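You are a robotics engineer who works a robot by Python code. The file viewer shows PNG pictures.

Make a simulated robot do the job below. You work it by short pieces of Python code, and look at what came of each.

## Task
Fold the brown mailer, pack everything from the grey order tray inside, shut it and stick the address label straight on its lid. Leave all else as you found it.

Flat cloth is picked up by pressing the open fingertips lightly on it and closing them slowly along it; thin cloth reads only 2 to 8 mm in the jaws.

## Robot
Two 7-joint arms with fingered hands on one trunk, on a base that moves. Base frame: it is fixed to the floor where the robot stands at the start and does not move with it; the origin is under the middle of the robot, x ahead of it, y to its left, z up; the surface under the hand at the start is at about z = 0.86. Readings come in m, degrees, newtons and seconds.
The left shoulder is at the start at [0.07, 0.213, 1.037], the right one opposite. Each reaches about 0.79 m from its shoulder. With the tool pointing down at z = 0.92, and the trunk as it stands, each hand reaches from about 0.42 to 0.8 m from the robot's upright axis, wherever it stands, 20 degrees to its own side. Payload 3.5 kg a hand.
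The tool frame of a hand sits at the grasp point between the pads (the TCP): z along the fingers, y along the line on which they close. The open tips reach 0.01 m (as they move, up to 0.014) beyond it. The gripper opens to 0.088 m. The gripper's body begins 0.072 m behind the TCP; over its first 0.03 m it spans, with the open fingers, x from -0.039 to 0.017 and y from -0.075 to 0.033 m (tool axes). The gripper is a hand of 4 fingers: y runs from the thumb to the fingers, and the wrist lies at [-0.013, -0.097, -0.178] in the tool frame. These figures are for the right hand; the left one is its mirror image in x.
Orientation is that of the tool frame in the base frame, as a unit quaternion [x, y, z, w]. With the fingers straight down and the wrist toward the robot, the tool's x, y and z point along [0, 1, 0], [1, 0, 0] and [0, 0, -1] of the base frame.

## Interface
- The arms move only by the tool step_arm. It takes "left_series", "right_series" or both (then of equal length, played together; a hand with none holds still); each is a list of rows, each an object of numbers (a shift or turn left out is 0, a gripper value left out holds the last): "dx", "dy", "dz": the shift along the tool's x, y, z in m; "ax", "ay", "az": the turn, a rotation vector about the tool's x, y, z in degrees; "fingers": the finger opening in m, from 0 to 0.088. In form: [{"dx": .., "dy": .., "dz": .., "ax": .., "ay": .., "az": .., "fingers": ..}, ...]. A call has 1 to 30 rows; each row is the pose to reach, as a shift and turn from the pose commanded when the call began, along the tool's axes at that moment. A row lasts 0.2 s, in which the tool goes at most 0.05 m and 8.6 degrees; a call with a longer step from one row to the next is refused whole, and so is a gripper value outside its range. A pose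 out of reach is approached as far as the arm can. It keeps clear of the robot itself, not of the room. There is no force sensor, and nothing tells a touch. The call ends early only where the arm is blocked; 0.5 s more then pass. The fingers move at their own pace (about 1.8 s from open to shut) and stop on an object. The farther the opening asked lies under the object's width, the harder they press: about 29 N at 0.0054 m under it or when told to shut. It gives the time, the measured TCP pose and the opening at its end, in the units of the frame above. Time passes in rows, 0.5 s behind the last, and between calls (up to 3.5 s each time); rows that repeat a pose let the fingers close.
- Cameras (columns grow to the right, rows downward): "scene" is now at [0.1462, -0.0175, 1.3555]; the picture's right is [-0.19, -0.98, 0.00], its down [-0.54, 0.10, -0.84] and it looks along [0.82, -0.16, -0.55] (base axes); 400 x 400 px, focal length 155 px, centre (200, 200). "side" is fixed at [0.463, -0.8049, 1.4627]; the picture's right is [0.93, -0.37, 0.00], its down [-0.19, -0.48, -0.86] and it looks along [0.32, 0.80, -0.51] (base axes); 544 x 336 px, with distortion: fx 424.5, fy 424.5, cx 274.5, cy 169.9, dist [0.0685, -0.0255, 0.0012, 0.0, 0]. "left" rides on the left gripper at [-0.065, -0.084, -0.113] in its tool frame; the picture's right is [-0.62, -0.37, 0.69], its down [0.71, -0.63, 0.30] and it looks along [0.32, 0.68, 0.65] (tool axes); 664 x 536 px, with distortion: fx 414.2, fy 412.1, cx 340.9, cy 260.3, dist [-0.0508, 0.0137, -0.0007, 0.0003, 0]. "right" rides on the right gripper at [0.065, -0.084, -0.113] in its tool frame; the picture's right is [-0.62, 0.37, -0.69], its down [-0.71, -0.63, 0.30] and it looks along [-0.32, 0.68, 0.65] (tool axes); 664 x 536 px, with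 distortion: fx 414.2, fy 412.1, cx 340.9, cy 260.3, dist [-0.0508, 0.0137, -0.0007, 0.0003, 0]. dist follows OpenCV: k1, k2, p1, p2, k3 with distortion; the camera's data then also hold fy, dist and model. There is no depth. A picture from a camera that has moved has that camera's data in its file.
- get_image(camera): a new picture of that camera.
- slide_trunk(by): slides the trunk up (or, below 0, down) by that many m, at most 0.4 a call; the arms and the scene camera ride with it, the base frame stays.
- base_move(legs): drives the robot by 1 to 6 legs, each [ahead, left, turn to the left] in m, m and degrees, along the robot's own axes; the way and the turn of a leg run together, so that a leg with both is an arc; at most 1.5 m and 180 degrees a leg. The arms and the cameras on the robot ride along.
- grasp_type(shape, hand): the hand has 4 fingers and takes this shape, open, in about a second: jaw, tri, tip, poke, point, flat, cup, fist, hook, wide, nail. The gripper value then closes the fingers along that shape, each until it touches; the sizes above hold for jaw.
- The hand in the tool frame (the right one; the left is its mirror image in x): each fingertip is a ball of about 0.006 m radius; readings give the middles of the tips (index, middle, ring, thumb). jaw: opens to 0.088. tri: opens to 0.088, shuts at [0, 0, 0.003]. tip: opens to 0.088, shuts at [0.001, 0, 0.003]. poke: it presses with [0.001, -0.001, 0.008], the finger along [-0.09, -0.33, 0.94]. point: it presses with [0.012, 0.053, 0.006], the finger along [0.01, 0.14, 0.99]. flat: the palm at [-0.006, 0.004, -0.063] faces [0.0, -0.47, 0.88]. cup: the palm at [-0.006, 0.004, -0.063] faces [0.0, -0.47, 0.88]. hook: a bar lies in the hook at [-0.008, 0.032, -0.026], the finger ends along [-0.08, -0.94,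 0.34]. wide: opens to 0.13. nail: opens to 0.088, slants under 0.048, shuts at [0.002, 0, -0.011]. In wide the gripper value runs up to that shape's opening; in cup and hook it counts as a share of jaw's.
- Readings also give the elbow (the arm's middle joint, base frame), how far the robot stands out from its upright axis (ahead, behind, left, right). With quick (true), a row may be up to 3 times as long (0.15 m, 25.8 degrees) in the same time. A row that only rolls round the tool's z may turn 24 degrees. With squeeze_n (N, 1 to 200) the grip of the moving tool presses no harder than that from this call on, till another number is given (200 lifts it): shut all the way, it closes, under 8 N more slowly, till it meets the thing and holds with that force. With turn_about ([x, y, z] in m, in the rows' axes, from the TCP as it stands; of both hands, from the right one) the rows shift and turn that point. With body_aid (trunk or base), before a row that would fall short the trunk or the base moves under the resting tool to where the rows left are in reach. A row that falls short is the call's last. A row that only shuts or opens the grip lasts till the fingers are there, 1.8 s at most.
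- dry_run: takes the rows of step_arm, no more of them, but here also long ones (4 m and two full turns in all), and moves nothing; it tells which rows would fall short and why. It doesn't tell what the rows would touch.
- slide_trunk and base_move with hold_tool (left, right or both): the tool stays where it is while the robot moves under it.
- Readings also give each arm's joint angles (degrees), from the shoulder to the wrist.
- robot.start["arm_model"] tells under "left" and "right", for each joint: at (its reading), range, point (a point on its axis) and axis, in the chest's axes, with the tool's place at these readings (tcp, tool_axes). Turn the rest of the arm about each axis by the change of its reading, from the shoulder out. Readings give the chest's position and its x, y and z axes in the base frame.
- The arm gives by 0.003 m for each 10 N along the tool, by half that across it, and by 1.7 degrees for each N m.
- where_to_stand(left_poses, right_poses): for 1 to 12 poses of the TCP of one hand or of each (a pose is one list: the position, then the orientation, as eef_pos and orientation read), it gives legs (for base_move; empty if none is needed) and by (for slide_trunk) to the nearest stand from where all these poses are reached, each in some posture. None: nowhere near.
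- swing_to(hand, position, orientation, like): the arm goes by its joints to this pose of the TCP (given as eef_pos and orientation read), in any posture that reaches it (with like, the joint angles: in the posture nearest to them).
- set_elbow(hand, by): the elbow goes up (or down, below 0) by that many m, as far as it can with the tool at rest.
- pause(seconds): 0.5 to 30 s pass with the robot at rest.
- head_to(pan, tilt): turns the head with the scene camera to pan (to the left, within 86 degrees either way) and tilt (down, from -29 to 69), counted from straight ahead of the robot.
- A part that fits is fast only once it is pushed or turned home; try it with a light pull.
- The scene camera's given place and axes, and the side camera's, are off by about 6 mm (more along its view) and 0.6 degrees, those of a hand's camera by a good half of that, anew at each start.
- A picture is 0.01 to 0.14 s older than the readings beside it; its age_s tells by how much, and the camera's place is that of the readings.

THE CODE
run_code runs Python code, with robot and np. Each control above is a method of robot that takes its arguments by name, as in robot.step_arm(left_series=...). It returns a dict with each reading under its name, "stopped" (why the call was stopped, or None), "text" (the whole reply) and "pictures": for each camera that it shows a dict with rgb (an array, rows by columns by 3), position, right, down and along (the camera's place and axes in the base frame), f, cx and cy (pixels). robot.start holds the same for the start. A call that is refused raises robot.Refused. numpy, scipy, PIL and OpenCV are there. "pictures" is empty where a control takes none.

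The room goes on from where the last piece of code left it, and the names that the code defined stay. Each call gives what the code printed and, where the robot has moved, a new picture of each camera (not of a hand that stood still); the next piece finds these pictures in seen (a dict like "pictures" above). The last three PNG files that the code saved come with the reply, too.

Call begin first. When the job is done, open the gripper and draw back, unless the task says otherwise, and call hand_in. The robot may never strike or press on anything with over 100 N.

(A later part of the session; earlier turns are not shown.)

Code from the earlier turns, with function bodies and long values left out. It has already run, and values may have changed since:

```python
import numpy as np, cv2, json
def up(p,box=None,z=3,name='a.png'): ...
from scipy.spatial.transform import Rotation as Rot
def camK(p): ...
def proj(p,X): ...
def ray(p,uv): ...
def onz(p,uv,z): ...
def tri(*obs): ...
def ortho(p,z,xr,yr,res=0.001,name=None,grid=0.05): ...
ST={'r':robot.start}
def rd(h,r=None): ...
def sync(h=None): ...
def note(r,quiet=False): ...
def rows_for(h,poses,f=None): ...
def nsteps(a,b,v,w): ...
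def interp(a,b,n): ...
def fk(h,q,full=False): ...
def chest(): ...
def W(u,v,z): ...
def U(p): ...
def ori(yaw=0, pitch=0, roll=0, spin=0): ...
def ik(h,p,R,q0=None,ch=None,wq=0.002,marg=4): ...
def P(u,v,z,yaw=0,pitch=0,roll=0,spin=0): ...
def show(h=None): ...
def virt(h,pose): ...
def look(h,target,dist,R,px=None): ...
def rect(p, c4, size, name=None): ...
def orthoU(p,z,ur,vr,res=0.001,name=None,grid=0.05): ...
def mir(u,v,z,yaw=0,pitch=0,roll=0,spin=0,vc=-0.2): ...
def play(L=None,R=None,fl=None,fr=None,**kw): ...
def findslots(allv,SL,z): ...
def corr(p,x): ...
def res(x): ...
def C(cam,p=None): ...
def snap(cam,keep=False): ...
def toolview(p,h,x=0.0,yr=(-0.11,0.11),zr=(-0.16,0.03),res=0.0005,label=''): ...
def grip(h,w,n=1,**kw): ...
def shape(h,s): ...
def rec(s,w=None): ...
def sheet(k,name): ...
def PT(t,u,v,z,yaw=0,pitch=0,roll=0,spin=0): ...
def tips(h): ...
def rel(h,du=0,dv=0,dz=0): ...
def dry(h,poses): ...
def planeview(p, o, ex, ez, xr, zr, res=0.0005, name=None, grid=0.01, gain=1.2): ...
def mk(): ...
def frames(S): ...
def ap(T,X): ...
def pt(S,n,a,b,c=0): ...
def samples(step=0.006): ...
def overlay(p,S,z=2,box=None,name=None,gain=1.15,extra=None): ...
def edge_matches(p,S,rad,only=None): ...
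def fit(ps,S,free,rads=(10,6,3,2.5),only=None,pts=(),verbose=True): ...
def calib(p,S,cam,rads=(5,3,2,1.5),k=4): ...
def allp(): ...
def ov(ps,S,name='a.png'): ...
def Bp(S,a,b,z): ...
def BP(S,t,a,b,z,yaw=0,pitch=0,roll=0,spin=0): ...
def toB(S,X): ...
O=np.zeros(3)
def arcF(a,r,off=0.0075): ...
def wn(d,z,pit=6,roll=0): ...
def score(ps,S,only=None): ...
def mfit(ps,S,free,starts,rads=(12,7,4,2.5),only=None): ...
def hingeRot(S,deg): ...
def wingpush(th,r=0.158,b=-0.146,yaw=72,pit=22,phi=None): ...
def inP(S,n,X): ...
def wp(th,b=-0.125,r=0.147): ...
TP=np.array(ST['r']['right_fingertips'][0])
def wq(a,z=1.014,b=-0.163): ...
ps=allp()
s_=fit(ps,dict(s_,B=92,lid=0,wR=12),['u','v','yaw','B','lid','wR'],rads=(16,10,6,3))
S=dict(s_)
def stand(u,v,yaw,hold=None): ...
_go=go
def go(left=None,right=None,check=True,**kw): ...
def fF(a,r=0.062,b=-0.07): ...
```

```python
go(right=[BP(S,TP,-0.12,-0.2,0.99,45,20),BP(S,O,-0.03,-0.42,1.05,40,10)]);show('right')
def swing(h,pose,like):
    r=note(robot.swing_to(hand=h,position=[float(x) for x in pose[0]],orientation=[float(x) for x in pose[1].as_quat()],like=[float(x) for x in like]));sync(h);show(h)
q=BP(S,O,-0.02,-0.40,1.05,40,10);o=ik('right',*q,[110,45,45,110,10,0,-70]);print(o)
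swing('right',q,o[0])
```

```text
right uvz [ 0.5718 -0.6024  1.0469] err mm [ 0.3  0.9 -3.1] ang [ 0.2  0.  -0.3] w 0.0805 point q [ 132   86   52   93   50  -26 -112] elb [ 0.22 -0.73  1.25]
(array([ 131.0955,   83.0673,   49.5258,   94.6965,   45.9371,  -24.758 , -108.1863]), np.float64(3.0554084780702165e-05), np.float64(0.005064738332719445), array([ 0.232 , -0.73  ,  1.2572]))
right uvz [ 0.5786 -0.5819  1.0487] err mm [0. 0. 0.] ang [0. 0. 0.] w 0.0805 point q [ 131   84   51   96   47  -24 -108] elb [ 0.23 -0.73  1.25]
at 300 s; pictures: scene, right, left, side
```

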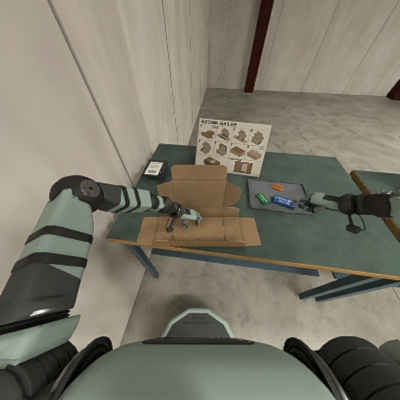

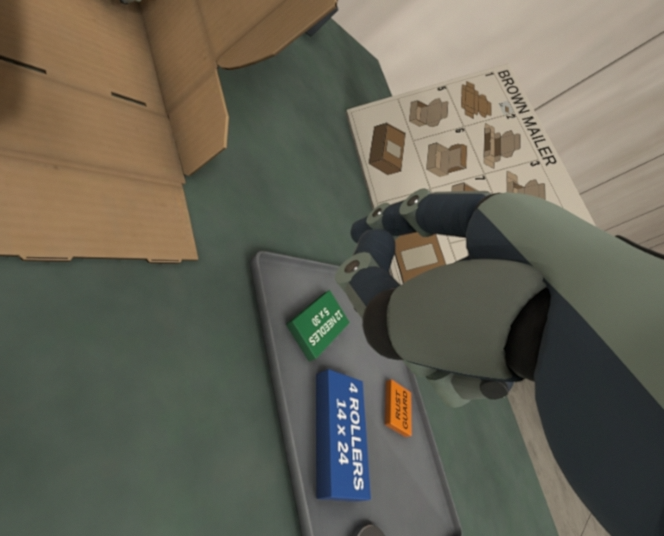

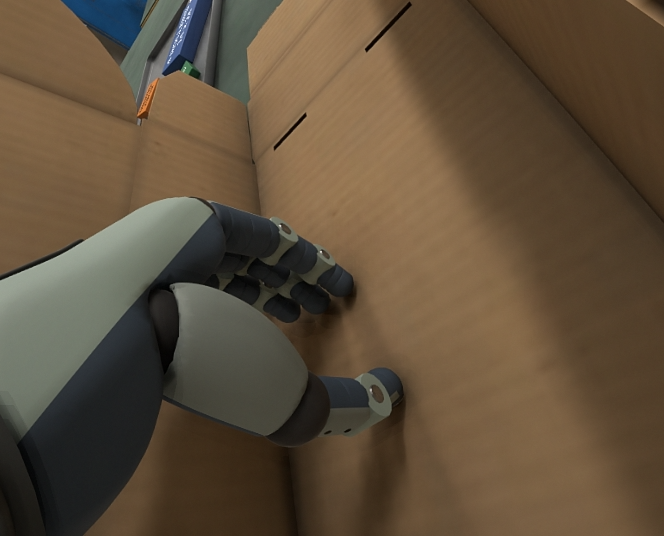

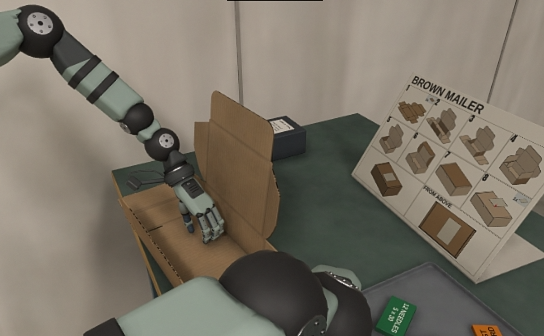

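```python
r=note(robot.set_elbow(hand='right',by=0.15));show()
go(right=[BP(S,TP,-0.1,-0.22,0.99,45,15),BP(S,TP,-0.115,-0.1,0.925,45,22)]);show('right');sync('right')
def fF(a,r=0.062,b=-0.07):
    u,z=arcF(a,r);return BP(S,TP,u,b,z,42,35-a/6)
go(right=[fF(a) for a in(75,90,105,118,127,134)],v=0.007);note(robot.pause(seconds=1));show();print(toB(S,tips('right')[0]))
ps=allp();s_=fit(ps,dict(S,F=132),['u','v','yaw','F','B'],rads=(14,8,4,3))
go(right=[fF(a) for a in(118,100,85,72)],v=0.012)
ps=allp();S=fit(ps,dict(s_,F=93),['u','v','yaw','F','B'],rads=(10,6,4,3));ov(ps,S)
```

```text
left uvz [ 0.5698 -0.1424  0.8729] err mm [ 3.4 -1.8  6.9] ang [-0.2 -0.8  0.2] w 0.0606 jaw q [102  13  30  82  -6 -16 -81] elb [0.38 0.07 1.27]
right uvz [ 0.579  -0.5826  1.0502] err mm [ 0.3 -0.6  1.5] ang [-0.   0.2  0.5] w 0.0805 point q [148  40 -30  96 -40 -27 -67] elb [ 0.3  -0.63  1.4 ]
right uvz [ 0.4255 -0.3448  0.9076] err mm [-1.1 -3.   1.4] ang [-0.1 -0.   0.2] w 0.0805 point q [ 104   48    2  134  -51   22 -118] elb [ 0.37 -0.64  1.25]
left uvz [ 0.5702 -0.1415  0.8727] err mm [ 3.7 -0.8  6.7] ang [-0.2 -0.7 -0.1] w 0.0622 jaw q [102  13  30  81  -6 -16 -81] elb [0.37 0.06 1.27]
right uvz [ 0.4911 -0.3023  0.9011] err mm [-1.1  1.4  0.8] ang [0.5 0.  0.3] w 0.0805 point q [111  30  12 124 -29  31 -81] elb [ 0.41 -0.55  1.3 ]
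[-0.0434 -0.0681  0.9127]
{'u': 0.5513, 'v': -0.184, 'yaw': 7.0, 'F': 131.0, 'B': 84.0} n 1357 med 0.71
{'u': 0.5502, 'v': -0.1833, 'yaw': 6.9, 'F': 94.3, 'B': 83.7} n 1478 med 0.66
at 313 s; pictures: scene, right, left, side, a.png
```

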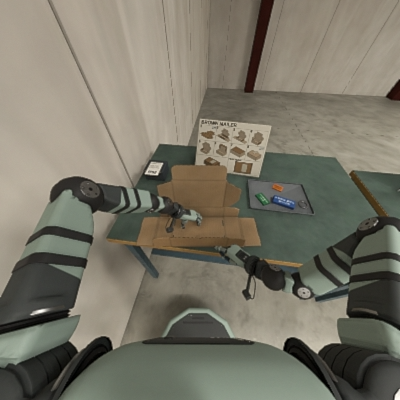

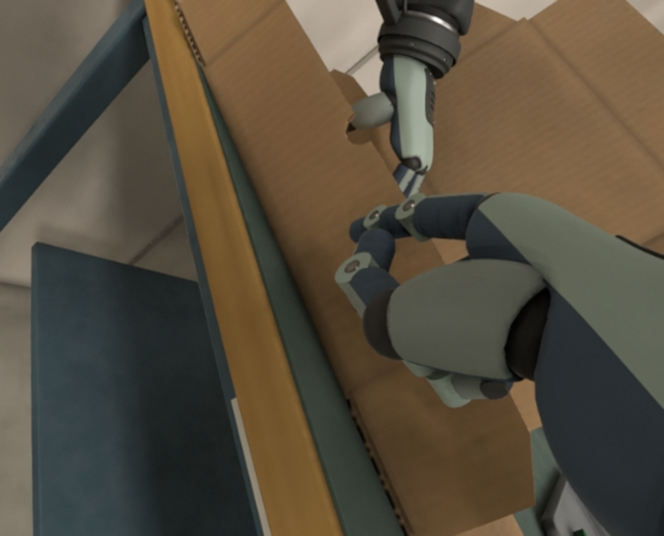

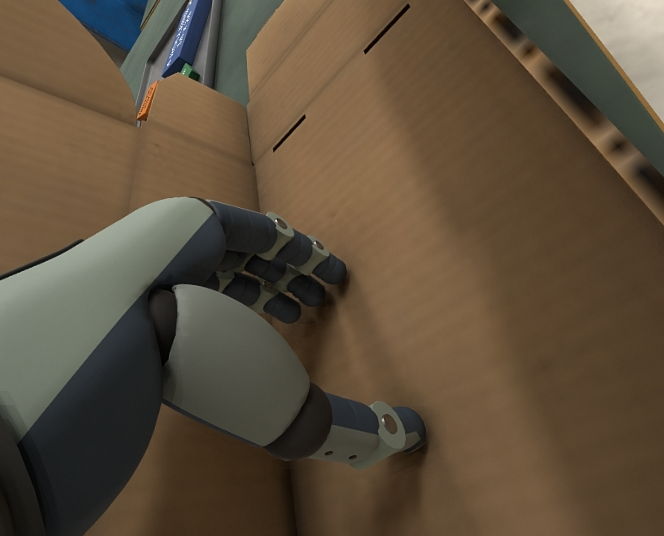

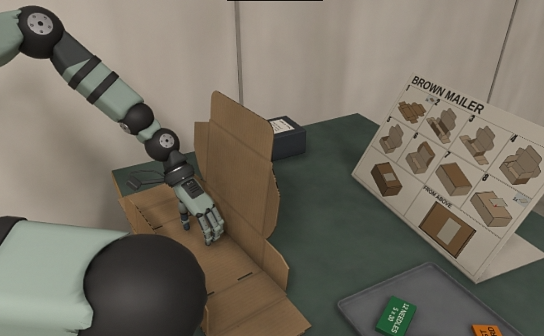

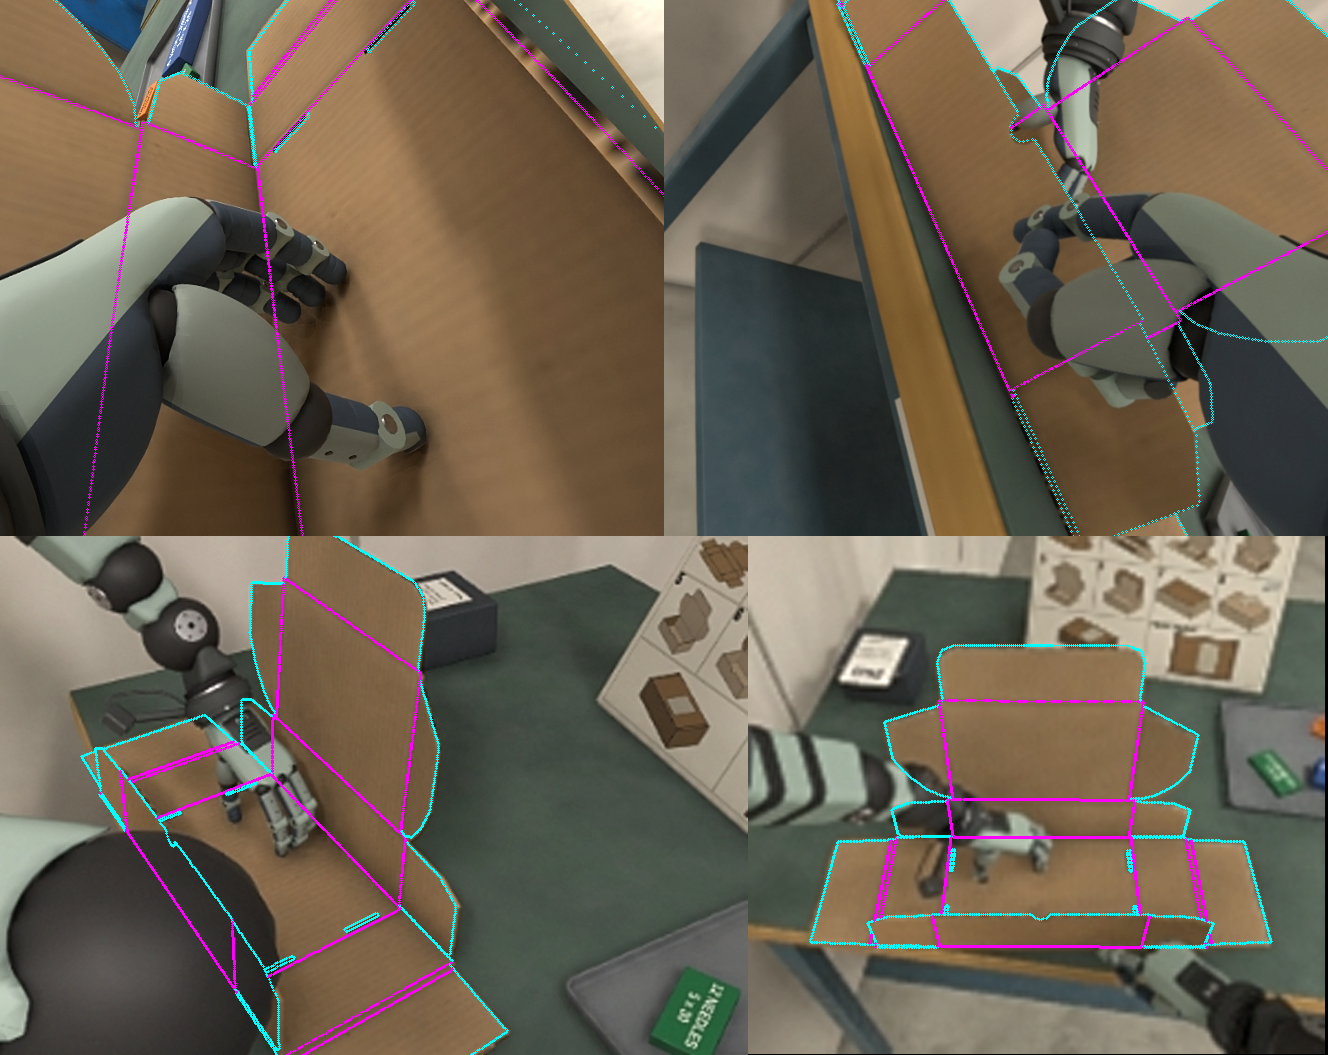

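```python
def earp(h,t,e,r=0.058,z=0.897,yaw=60,pit=25,off=0.0075,ha=None):
    s=1 if h=='left' else -1
    ha=ha if ha is not None else (-0.077 if t<0 else 0.082)
    e=np.radians(e);d=np.array([-t*np.sin(e),s*np.cos(e)]);n=np.array([t*np.cos(e),s*np.sin(e)])
    X=np.array([ha,s*0.1215])+r*d+off*n
    return BP(S,TPT[h],X[0],X[1],z,-s*yaw,pit)
TPT={'right':np.array(ST['r']['right_fingertips'][0])};TPT['left']=TPT['right']*[-1,1,1];print(TPT)
go(right=[BP(S,TPT['right'],-0.115,-0.16,0.91,50,22),earp('right',-1,-12,yaw=55)]);sync('right')
go(right=[earp('right',-1,e,yaw=55+e/6) for e in(0,20,40,60,80,100,115,126)],v=0.007);note(robot.pause(seconds=0.5));show();print(toB(S,tips('right')[0]))
ps=allp();s_=fit(ps,dict(S,eFR=124,F=91),['u','v','yaw','F','eFR'],rads=(14,8,4,3));ov(ps,s_,'b.png')
go(right=[earp('right',-1,e,yaw=55+e/6) for e in(110,90,70,55)],v=0.012)
go(right=BP(S,TPT['right'],0.0,-0.24,0.96,70,10))
ps=allp();S=fit(ps,dict(s_,eFR=88),['u','v','yaw','F','eFR'],rads=(20,10,6,3));ov(ps,S)
```

```text
{'right': array([0.0126, 0.0527, 0.0007]), 'left': array([-0.0126,  0.0527,  0.0007])}
left uvz [ 0.5696 -0.1423  0.872 ] err mm [ 3.1 -1.6  6. ] ang [-0.2 -0.8 -0.1] w 0.0596 jaw q [102  13  30  82  -6 -16 -81] elb [0.38 0.06 1.27]
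right uvz [ 0.5426 -0.3294  0.8753] err mm [ 0.1 -1.  -0.1] ang [ 0.4 -0.2 -0.2] w 0.0806 point q [ 96  33  12  85 -49 -22 -91] elb [ 0.41 -0.57  1.23]
[-0.025  -0.0962  0.8974]
{'u': 0.5503, 'v': -0.183, 'yaw': 7.0, 'F': 91.5, 'eFR': 123.5} n 1388 med 0.7
{'u': 0.5511, 'v': -0.1835, 'yaw': 7.1, 'F': 83.8, 'eFR': 92.7} n 1403 med 0.72
at 324 s; pictures: scene, right, side, b.png, a.png
```

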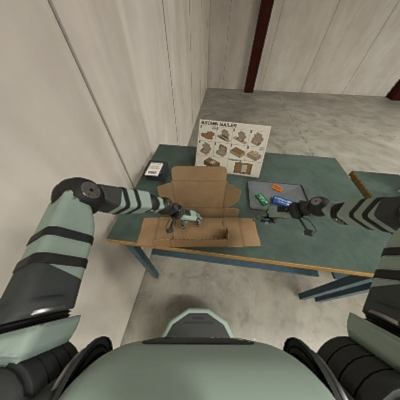

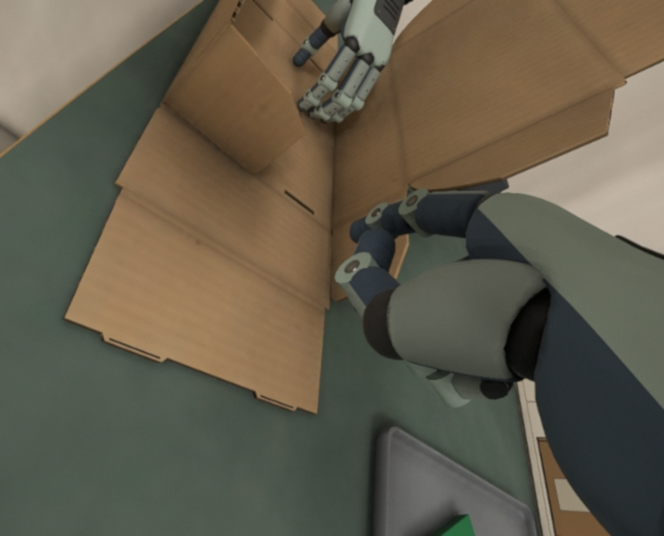

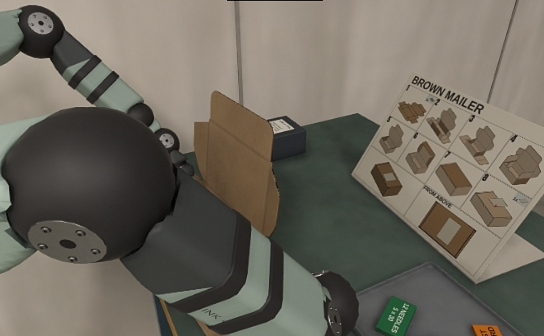

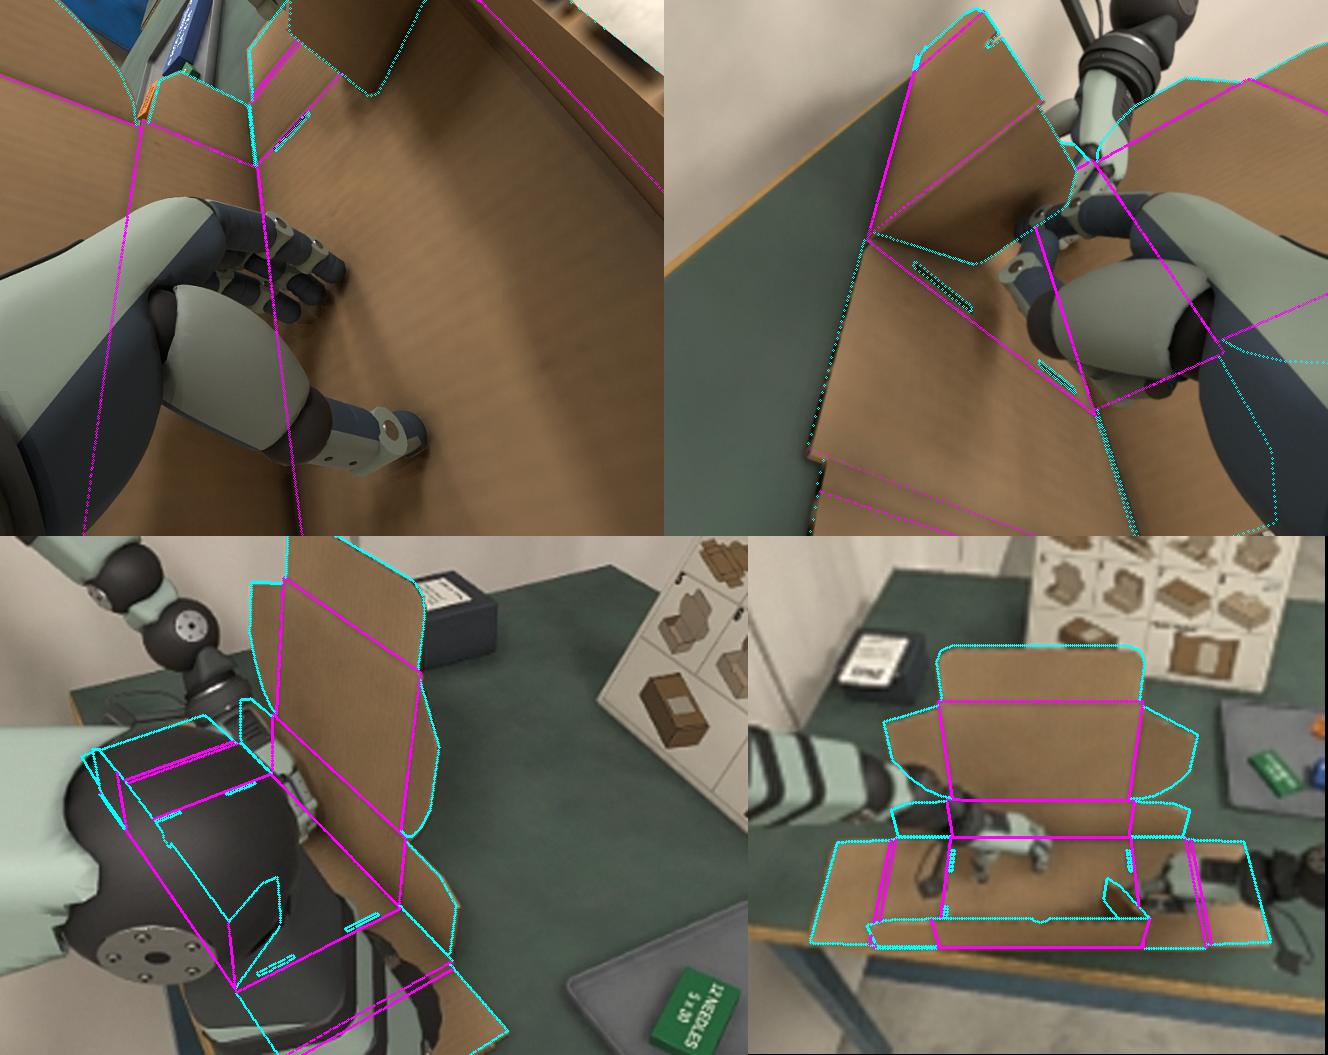

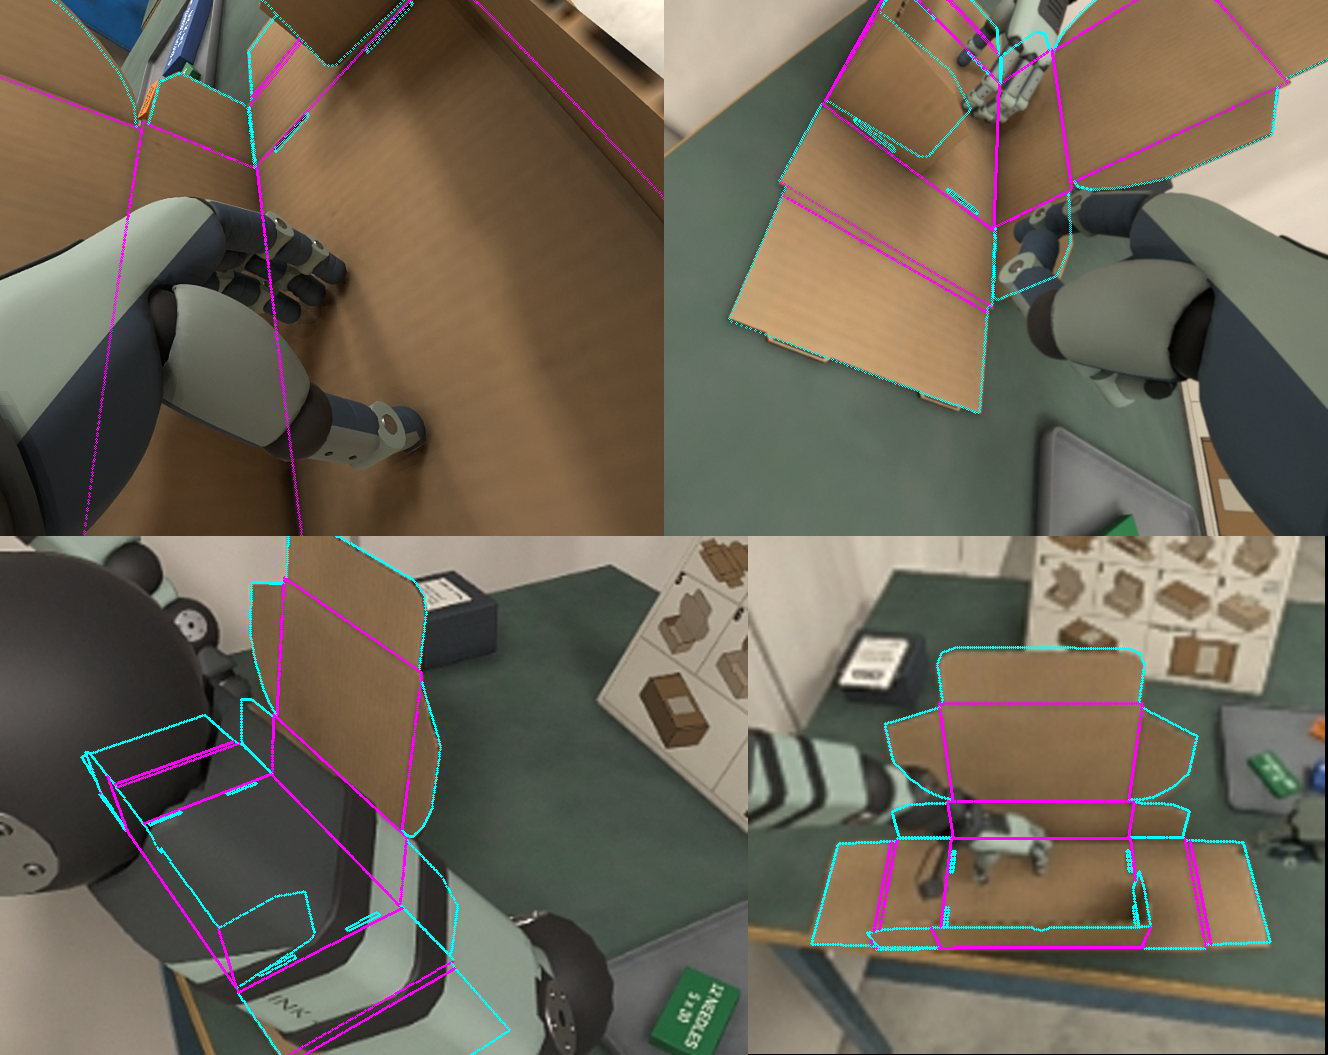

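```python
S.update(F=91)
go(right=[BP(S,TPT['right'],0.07,-0.235,0.91,65,22),BP(S,TPT['right'],0.102,-0.22,0.90,68,22),earp('right',1,-8,yaw=68,pit=22,ha=0.085)]);sync('right');show('right')
go(right=[earp('right',1,e,yaw=68,pit=22,ha=0.083-e/120*0.005) for e in(0,20,40,60,80,100,112,122)],v=0.007);note(robot.pause(seconds=0.5));show();print(toB(S,tips('right')[0]))
ps=allp();s_=fit(ps,dict(S,eBR=120,B=89),['u','v','yaw','B','eBR'],rads=(14,8,4,3));ov(ps,s_,'b.png')
go(right=[earp('right',1,e,yaw=68,pit=22,ha=0.08) for e in(110,90,70,55)],v=0.012)
go(right=BP(S,TPT['right'],0.0,-0.2,0.99,60,5))
ps=allp();S=fit(ps,dict(s_,eBR=88),['u','v','yaw','F','eFR','B','eBR'],rads=(10,6,3));ov(ps,S)
```

```text
right uvz [ 0.6728 -0.3996  0.8776] err mm [0. 0. 0.] ang [0. 0. 0.] w 0.0806 point q [ 75  32  37  36 -45 -48 -72] elb [ 0.41 -0.56  1.15]
left uvz [ 0.5693 -0.1432  0.872 ] err mm [ 2.8 -2.5  6. ] ang [-0.  -0.6 -0.1] w 0.0589 jaw q [101  13  30  81  -6 -16 -81] elb [0.38 0.06 1.27]
right uvz [ 0.5873 -0.3256  0.8764] err mm [ 0.   1.9 -1.5] ang [-0.1 -0.1  0.1] w 0.0001 point q [ 96  30  13  80 -45 -17 -83] elb [ 0.42 -0.55  1.24]
[ 0.026  -0.0953  0.8958]
{'u': 0.5439, 'v': -0.1809, 'yaw': 5.1, 'B': 90.5, 'eBR': 129.3} n 1035 med 0.7
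{'u': 0.5448, 'v': -0.1818, 'yaw': 4.8, 'F': 89.7, 'eFR': 85.5, 'B': 90.5, 'eBR': 89.2} n 1355 med 0.62
at 337 s; pictures: scene, right, side, b.png, a.png
```

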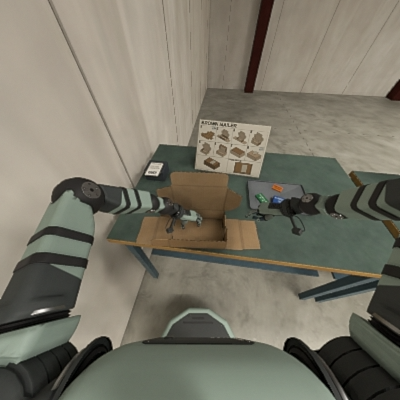

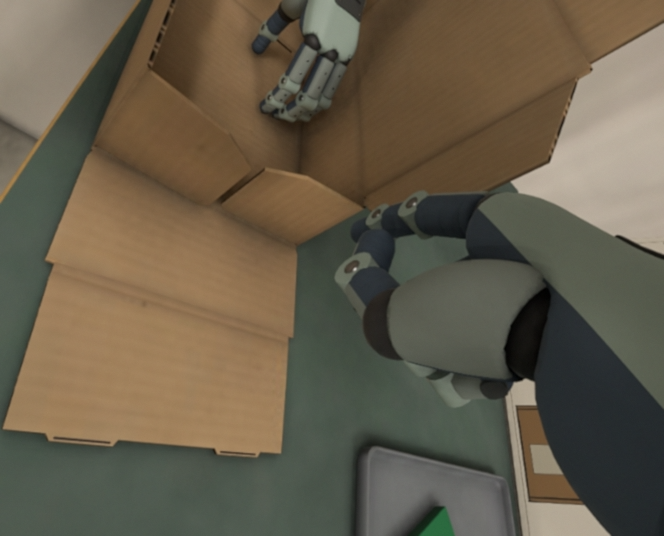

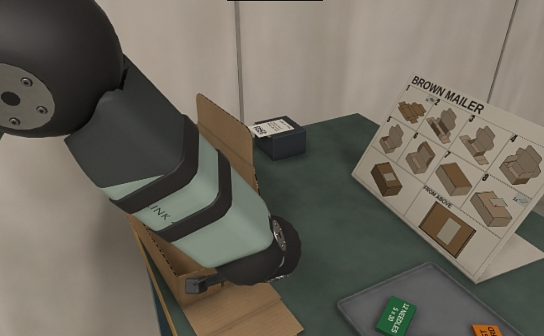

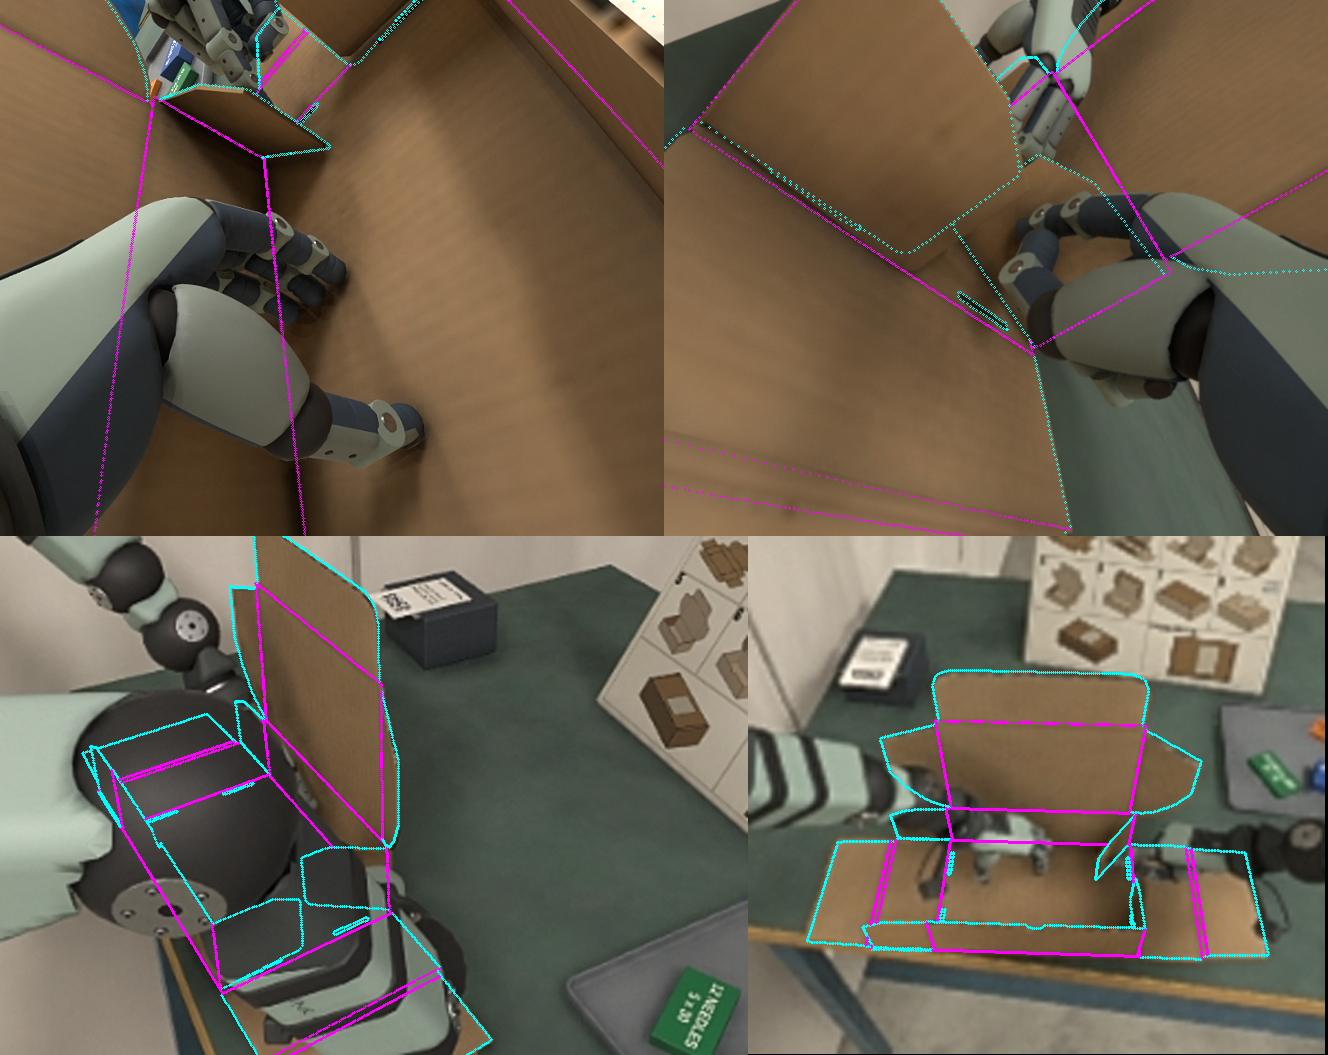

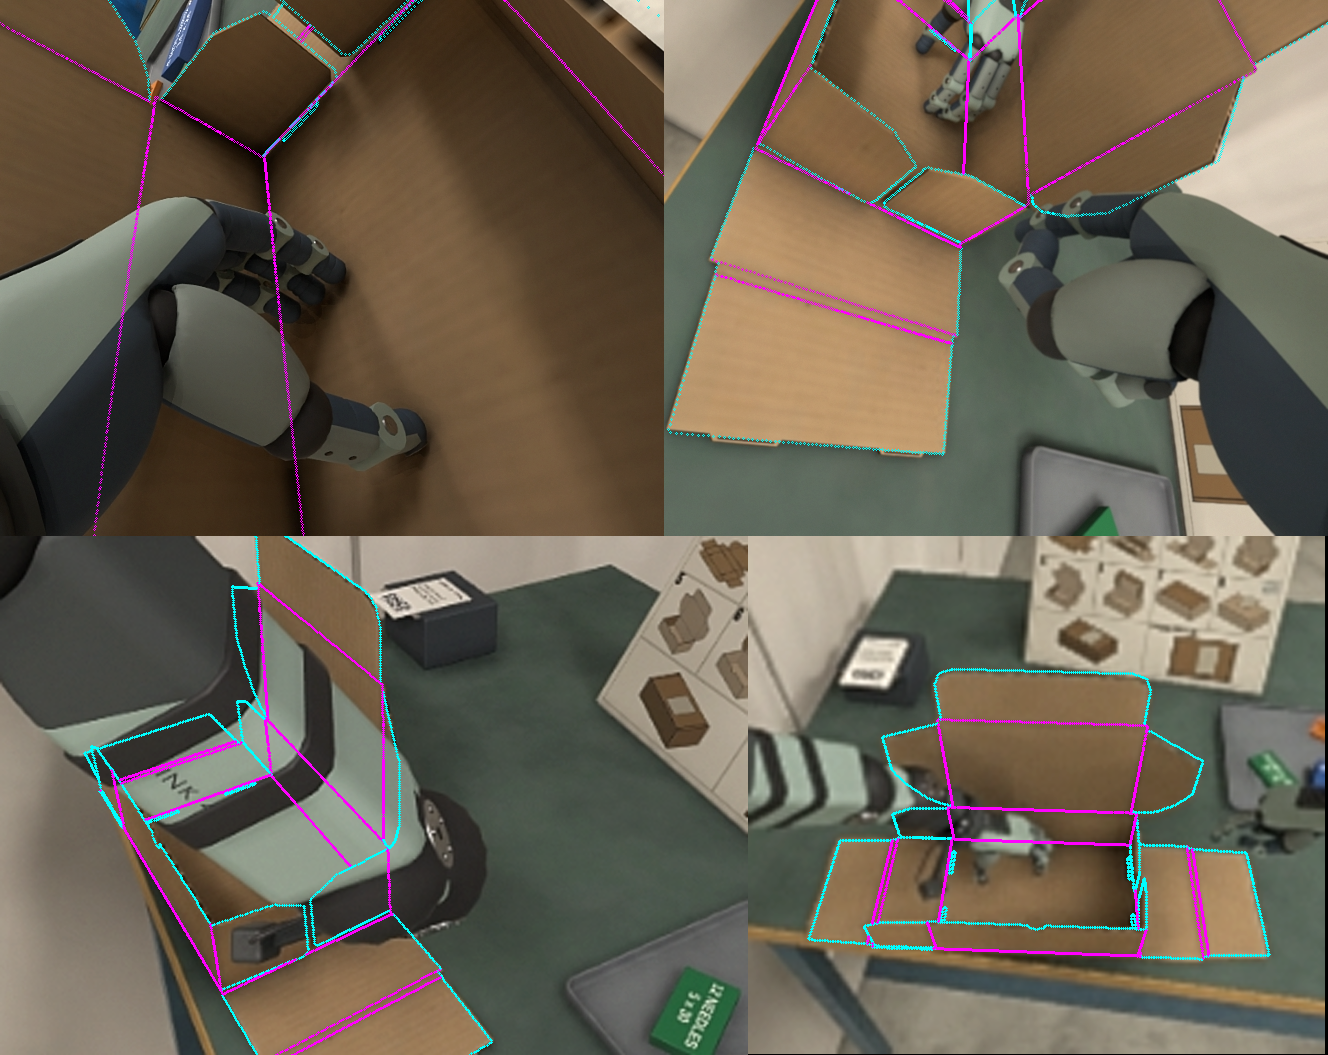

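```python
go(left=rel('left',dz=0.03),v=0.01);go(left=[BP(S,O,0.0,0.07,0.96,-75),BP(S,O,-0.06,0.2,0.99,-55,10)])
shape('right','jaw');grip('right',0.06);shape('left','point');TPT['left']=np.array(ST['r']['left_fingertips'][0])
go(right=[BP(S,O,0.0,-0.06,0.98,75),BP(S,O,0.0,-0.035,0.89,75)],left=[BP(S,TPT['left'],-0.11,0.19,0.96,-55,18),earp('left',-1,-14,yaw=55,pit=22)]);sync()
go(right=BP(S,O,0.0,-0.035,0.8645,75),v=0.005);show();print(toB(S,tips('right')))
ps=allp();S=fit(ps,S,['u','v','yaw','F','B','lid','wL'],rads=(6,4,3));ov(ps,S)
```

```text
STOPPED: stopped in row 9 (left hand): the arm was blocked; the commanded pose is now the measured one
TEXT: ['stopped in row 9 (left hand): the arm was blocked; the commanded pose is now the measured one']
Traceback (most recent call last):
  File "code62", line 4, in <module>
    go(right=[BP(S,O,0.0,-0.06,0.98,75),BP(S,O,0.0,-0.035,0.89,75)],left=[BP(S,TPT['left'],-0.11,0.19,0.96,-55,18),earp('left',-1,-14,yaw=55,pit=22)]);sync()
    ~~^^^^^^^^^^^^^^^^^^^^^^^^^^^^^^^^^^^^^^^^^^^^^^^^^^^^^^^^^^^^^^^^^^^^^^^^^^^^^^^^^^^^^^^^^^^^^^^^^^^^^^^^^^^^^^^^^^^^^^^^^^^^^^^^^^^^^^^^^^^^^^^^
  File "code56", line 20, in go
    r=_go(left,right,**kw)
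  File "code4", line 43, in go
    return play(L or None,Rr or None,fl,fr,**kw)
  File "code15", line 19, in play
    raise RuntimeError('move cut short')
RuntimeError: move cut short
at 347 s; pictures: scene, right, left, side
```

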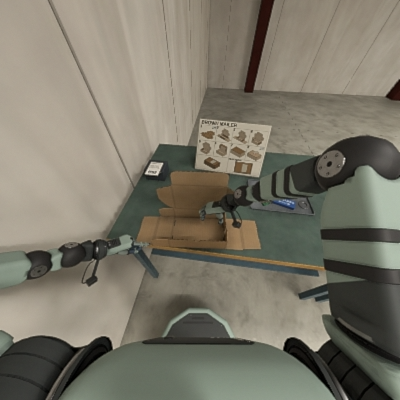

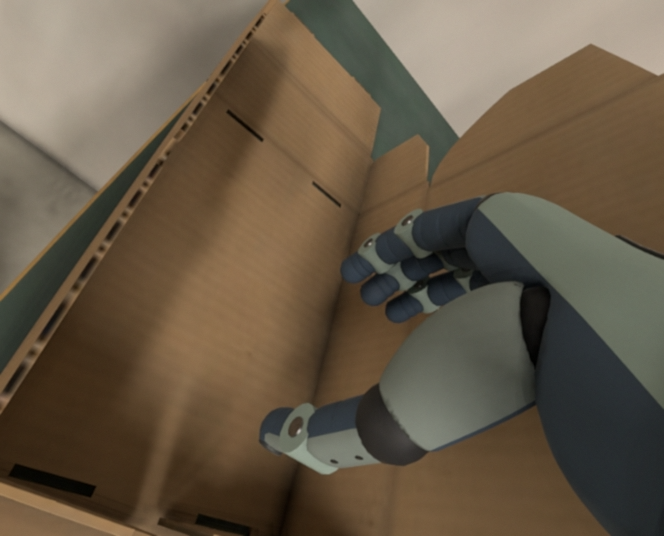

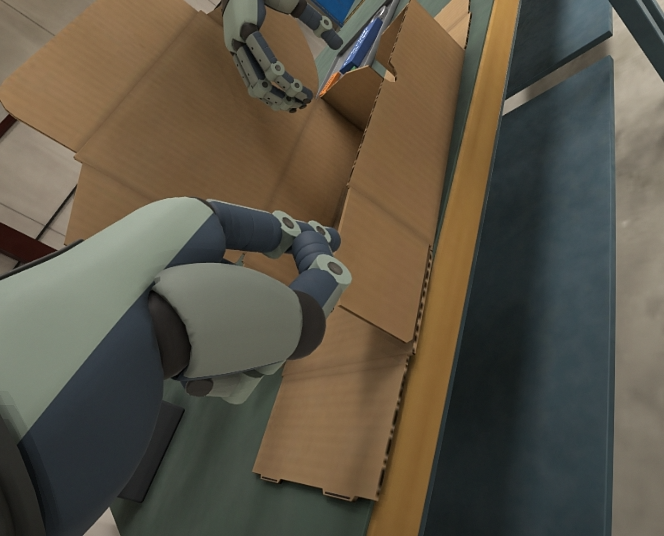

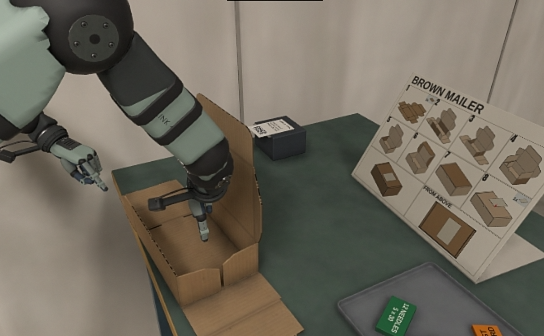

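```python
show();print(ST['r']['text'])
p_=fk('left',ST['r']['left_joint angles'],True);c,Cc=chest();print([U(Cc@x+c) for x in p_[2]])
print(U(np.array([0.3384,0.3701,0])),U(np.array([0.5376,0.3941,0])))
```

```text
left uvz [0.3959 0.0424 0.9396] err mm [0. 0. 0.] ang [0. 0. 0.] w 0.0 point q [ 143   69  -12  124  -13  -12 -112] elb [0.14 0.26 1.29]
right uvz [ 0.5514 -0.2354  0.969 ] err mm [0. 0. 0.] ang [0. 0. 0.] w 0.0591 jaw q [125   5  11  99 -24 -12 -64] elb [ 0.4  -0.43  1.38]
clock: 346.6
left_eef_pos: [0.3886, 0.0869, 0.9396]
left_orientation: [0.907, 0.388, 0.066, 0.149]
left_gripper_width: 0.0
left_shape: point
left_fingertips: [[-0.011, 0.0494, 0.0023], [0.0085, -0.0052, -0.0481], [0.0214, -0.0081, -0.0513], [-0.0152, 0.0261, -0.0227]]
left_joint angles: [143.4, 69.4, -12.2, 124.1, -12.9, -12.4, -112.4]
left_elbow: [0.1132, 0.274, 1.2946]
right_eef_pos: [0.5745, -0.1715, 0.969]
right_orientation: [0.034, 0.999, 0.0, 0.002]
right_gripper_width: 0.0591
right_shape: jaw
right_fingertips: [[0.0046, 0.0359, 0.0035], [-0.009, 0.0355, 0.003], [-0.023, 0.0372, -0.0003], [-0.0002, -0.0359, 0.0025]]
right_joint angles: [125.1, 4.6, 10.6, 99.4, -24.1, -12.3, -63.6]
right_elbow: [0.4475, -0.3864, 1.3817]
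left joints allow a turn about the tool's z of: [120.0, -70.0]
right joints allow a turn about the tool's z of: [90.0, -170.0]
trunk travel left (down, up): [-0.8, 0.04]
robot x, y, heading: [0.0753, -0.2348, 13.2]
stands out: [0.545, 0.265, 0.566, 0.285]
chest position: [0.0801, -0.234, 1.2352]
chest axes: [[0.9732, 0.2302, -0.0028], [-0.2302, 0.9732, -0.0003], [0.0026, 0.0009, 1.0]]
head pan, tilt: [0.0, 50.0]
stopped in row 9 (left hand): the arm was blocked; the commanded pose is now the measured one
[array([ 0.1026, -0.0891,  1.2353]), array([ 0.0946, -0.0221,  1.2352]), array([0.1032, 0.0624, 1.2603]), array([0.1422, 0.264 , 1.2971]), array([0.2629, 0.1988, 1.1207]), array([0.3093, 0.1658, 1.0761]), array([0.3385, 0.131 , 1.0451])]
[0.3781 0.3294 0.    ] [0.5788 0.3307 0.    ]
at 347 s; pictures: none, as the robot has not moved
```

```python
r=note(robot.set_elbow(hand='left',by=0.1));sync();show('left')
stand(0.035,-0.335,4,'both');show()
```

```text
left uvz [0.3965 0.0439 0.9379] err mm [0. 0. 0.] ang [0. 0. 0.] w 0.0 point q [ 134   54  -18  124  -35  -10 -107] elb [0.2  0.23 1.33]
stand [ 0.0426 -0.3381] 4.4 [0.564, 0.265, 0.557, 0.27]
left uvz [0.3969 0.0437 0.9377] err mm [0. 0. 0.] ang [0. 0. 0.] w 0.0 point q [ 140   59  -30  107  -40  -27 -101] elb [0.18 0.15 1.33]
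right uvz [ 0.5496 -0.2346  0.9689] err mm [0. 0. 0.] ang [0. 0. 0.] w 0.0591 jaw q [119  -8  20  83 -19 -16 -53] elb [ 0.39 -0.47  1.35]
at 353 s; pictures: scene, side
```

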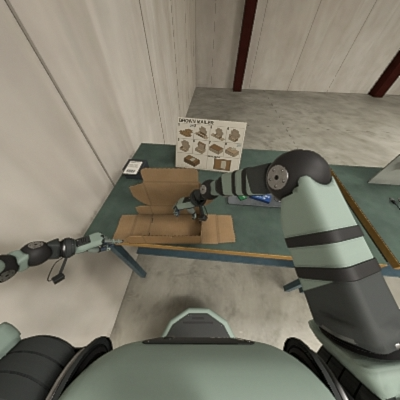

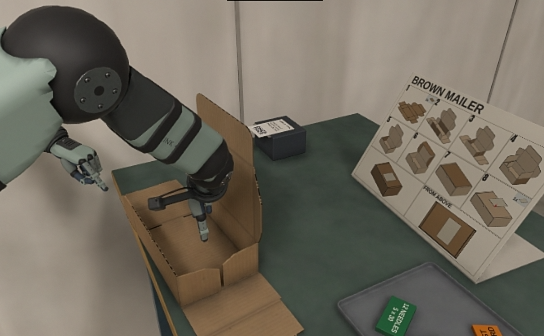

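```python
go(right=BP(S,O,0.0,-0.04,0.89,72),left=earp('left',-1,-14,yaw=55,pit=22));sync()
go(right=BP(S,O,0.0,-0.04,0.8635,72),v=0.005);show();print(toB(S,tips('right')))
ps=allp();S=fit(ps,S,['u','v','yaw','F','B','lid','wL'],rads=(6,4,3))
go(left=[earp('left',-1,e,yaw=55+e/8,pit=22,z=0.892) for e in(0,20,40,60,80,100,113,124)],v=0.007);note(robot.pause(seconds=0.5));show();print(toB(S,tips('left')[0]))
ps=allp();s_=fit(ps,dict(S,eFL=122),['u','v','yaw','F','eFL'],rads=(14,8,4,3))
go(left=[earp('left',-1,e,yaw=55+e/8,pit=22) for e in(110,90,70,55)],v=0.012)
go(left=BP(S,TPT['left'],-0.02,0.2,0.97,-55,5))
ps=allp();S=fit(ps,dict(s_,eFL=88),['u','v','yaw','F','eFL'],rads=(10,6,3));ov(ps,S)
```

```text
left uvz [0.4076 0.0296 0.8801] err mm [-2.9 -0.4 -0.1] ang [ 0.1 -0.1 -0.2] w 0.0 point q [ 116   67   -6   98  -39  -27 -105] elb [0.19 0.16 1.26]
right uvz [ 0.5494 -0.2212  0.8731] err mm [1.3 0.5 9.6] ang [ 0.4 -0.3  0.4] w 0.0582 jaw q [103 -12  17  72 -18 -10 -54] elb [ 0.4  -0.46  1.27]
[[ 0.0078 -0.004   0.8699]
 [ 0.0201 -0.0097  0.8706]
 [ 0.0345 -0.0112  0.8738]
 [-0.0103 -0.0747  0.8705]]
{'u': 0.5454, 'v': -0.1817, 'yaw': 4.8, 'F': 89.6, 'B': 90.3, 'lid': -1.6, 'wL': -0.1} n 1689 med 0.51
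left uvz [ 0.5015 -0.0388  0.8742] err mm [-1.  -0.2  0.6] ang [ 0.1 -0.1 -0. ] w 0.0002 point q [ 96  48  16  79 -41 -35 -94] elb [0.28 0.11 1.23]
right uvz [ 0.55   -0.2195  0.8729] err mm [1.9 2.2 9.4] ang [ 0.1 -0.2  0.4] w 0.0531 jaw q [103 -12  17  72 -18 -10 -54] elb [ 0.4  -0.45  1.27]
[-0.0267  0.0951  0.8944]
{'u': 0.5458, 'v': -0.1813, 'yaw': 4.9, 'F': 90.7, 'eFL': 124.8} n 1627 med 0.62
{'u': 0.5451, 'v': -0.1801, 'yaw': 4.7, 'F': 89.7, 'eFL': 84.1} n 1657 med 0.65
at 366 s; pictures: scene, right, left, side, a.png
```

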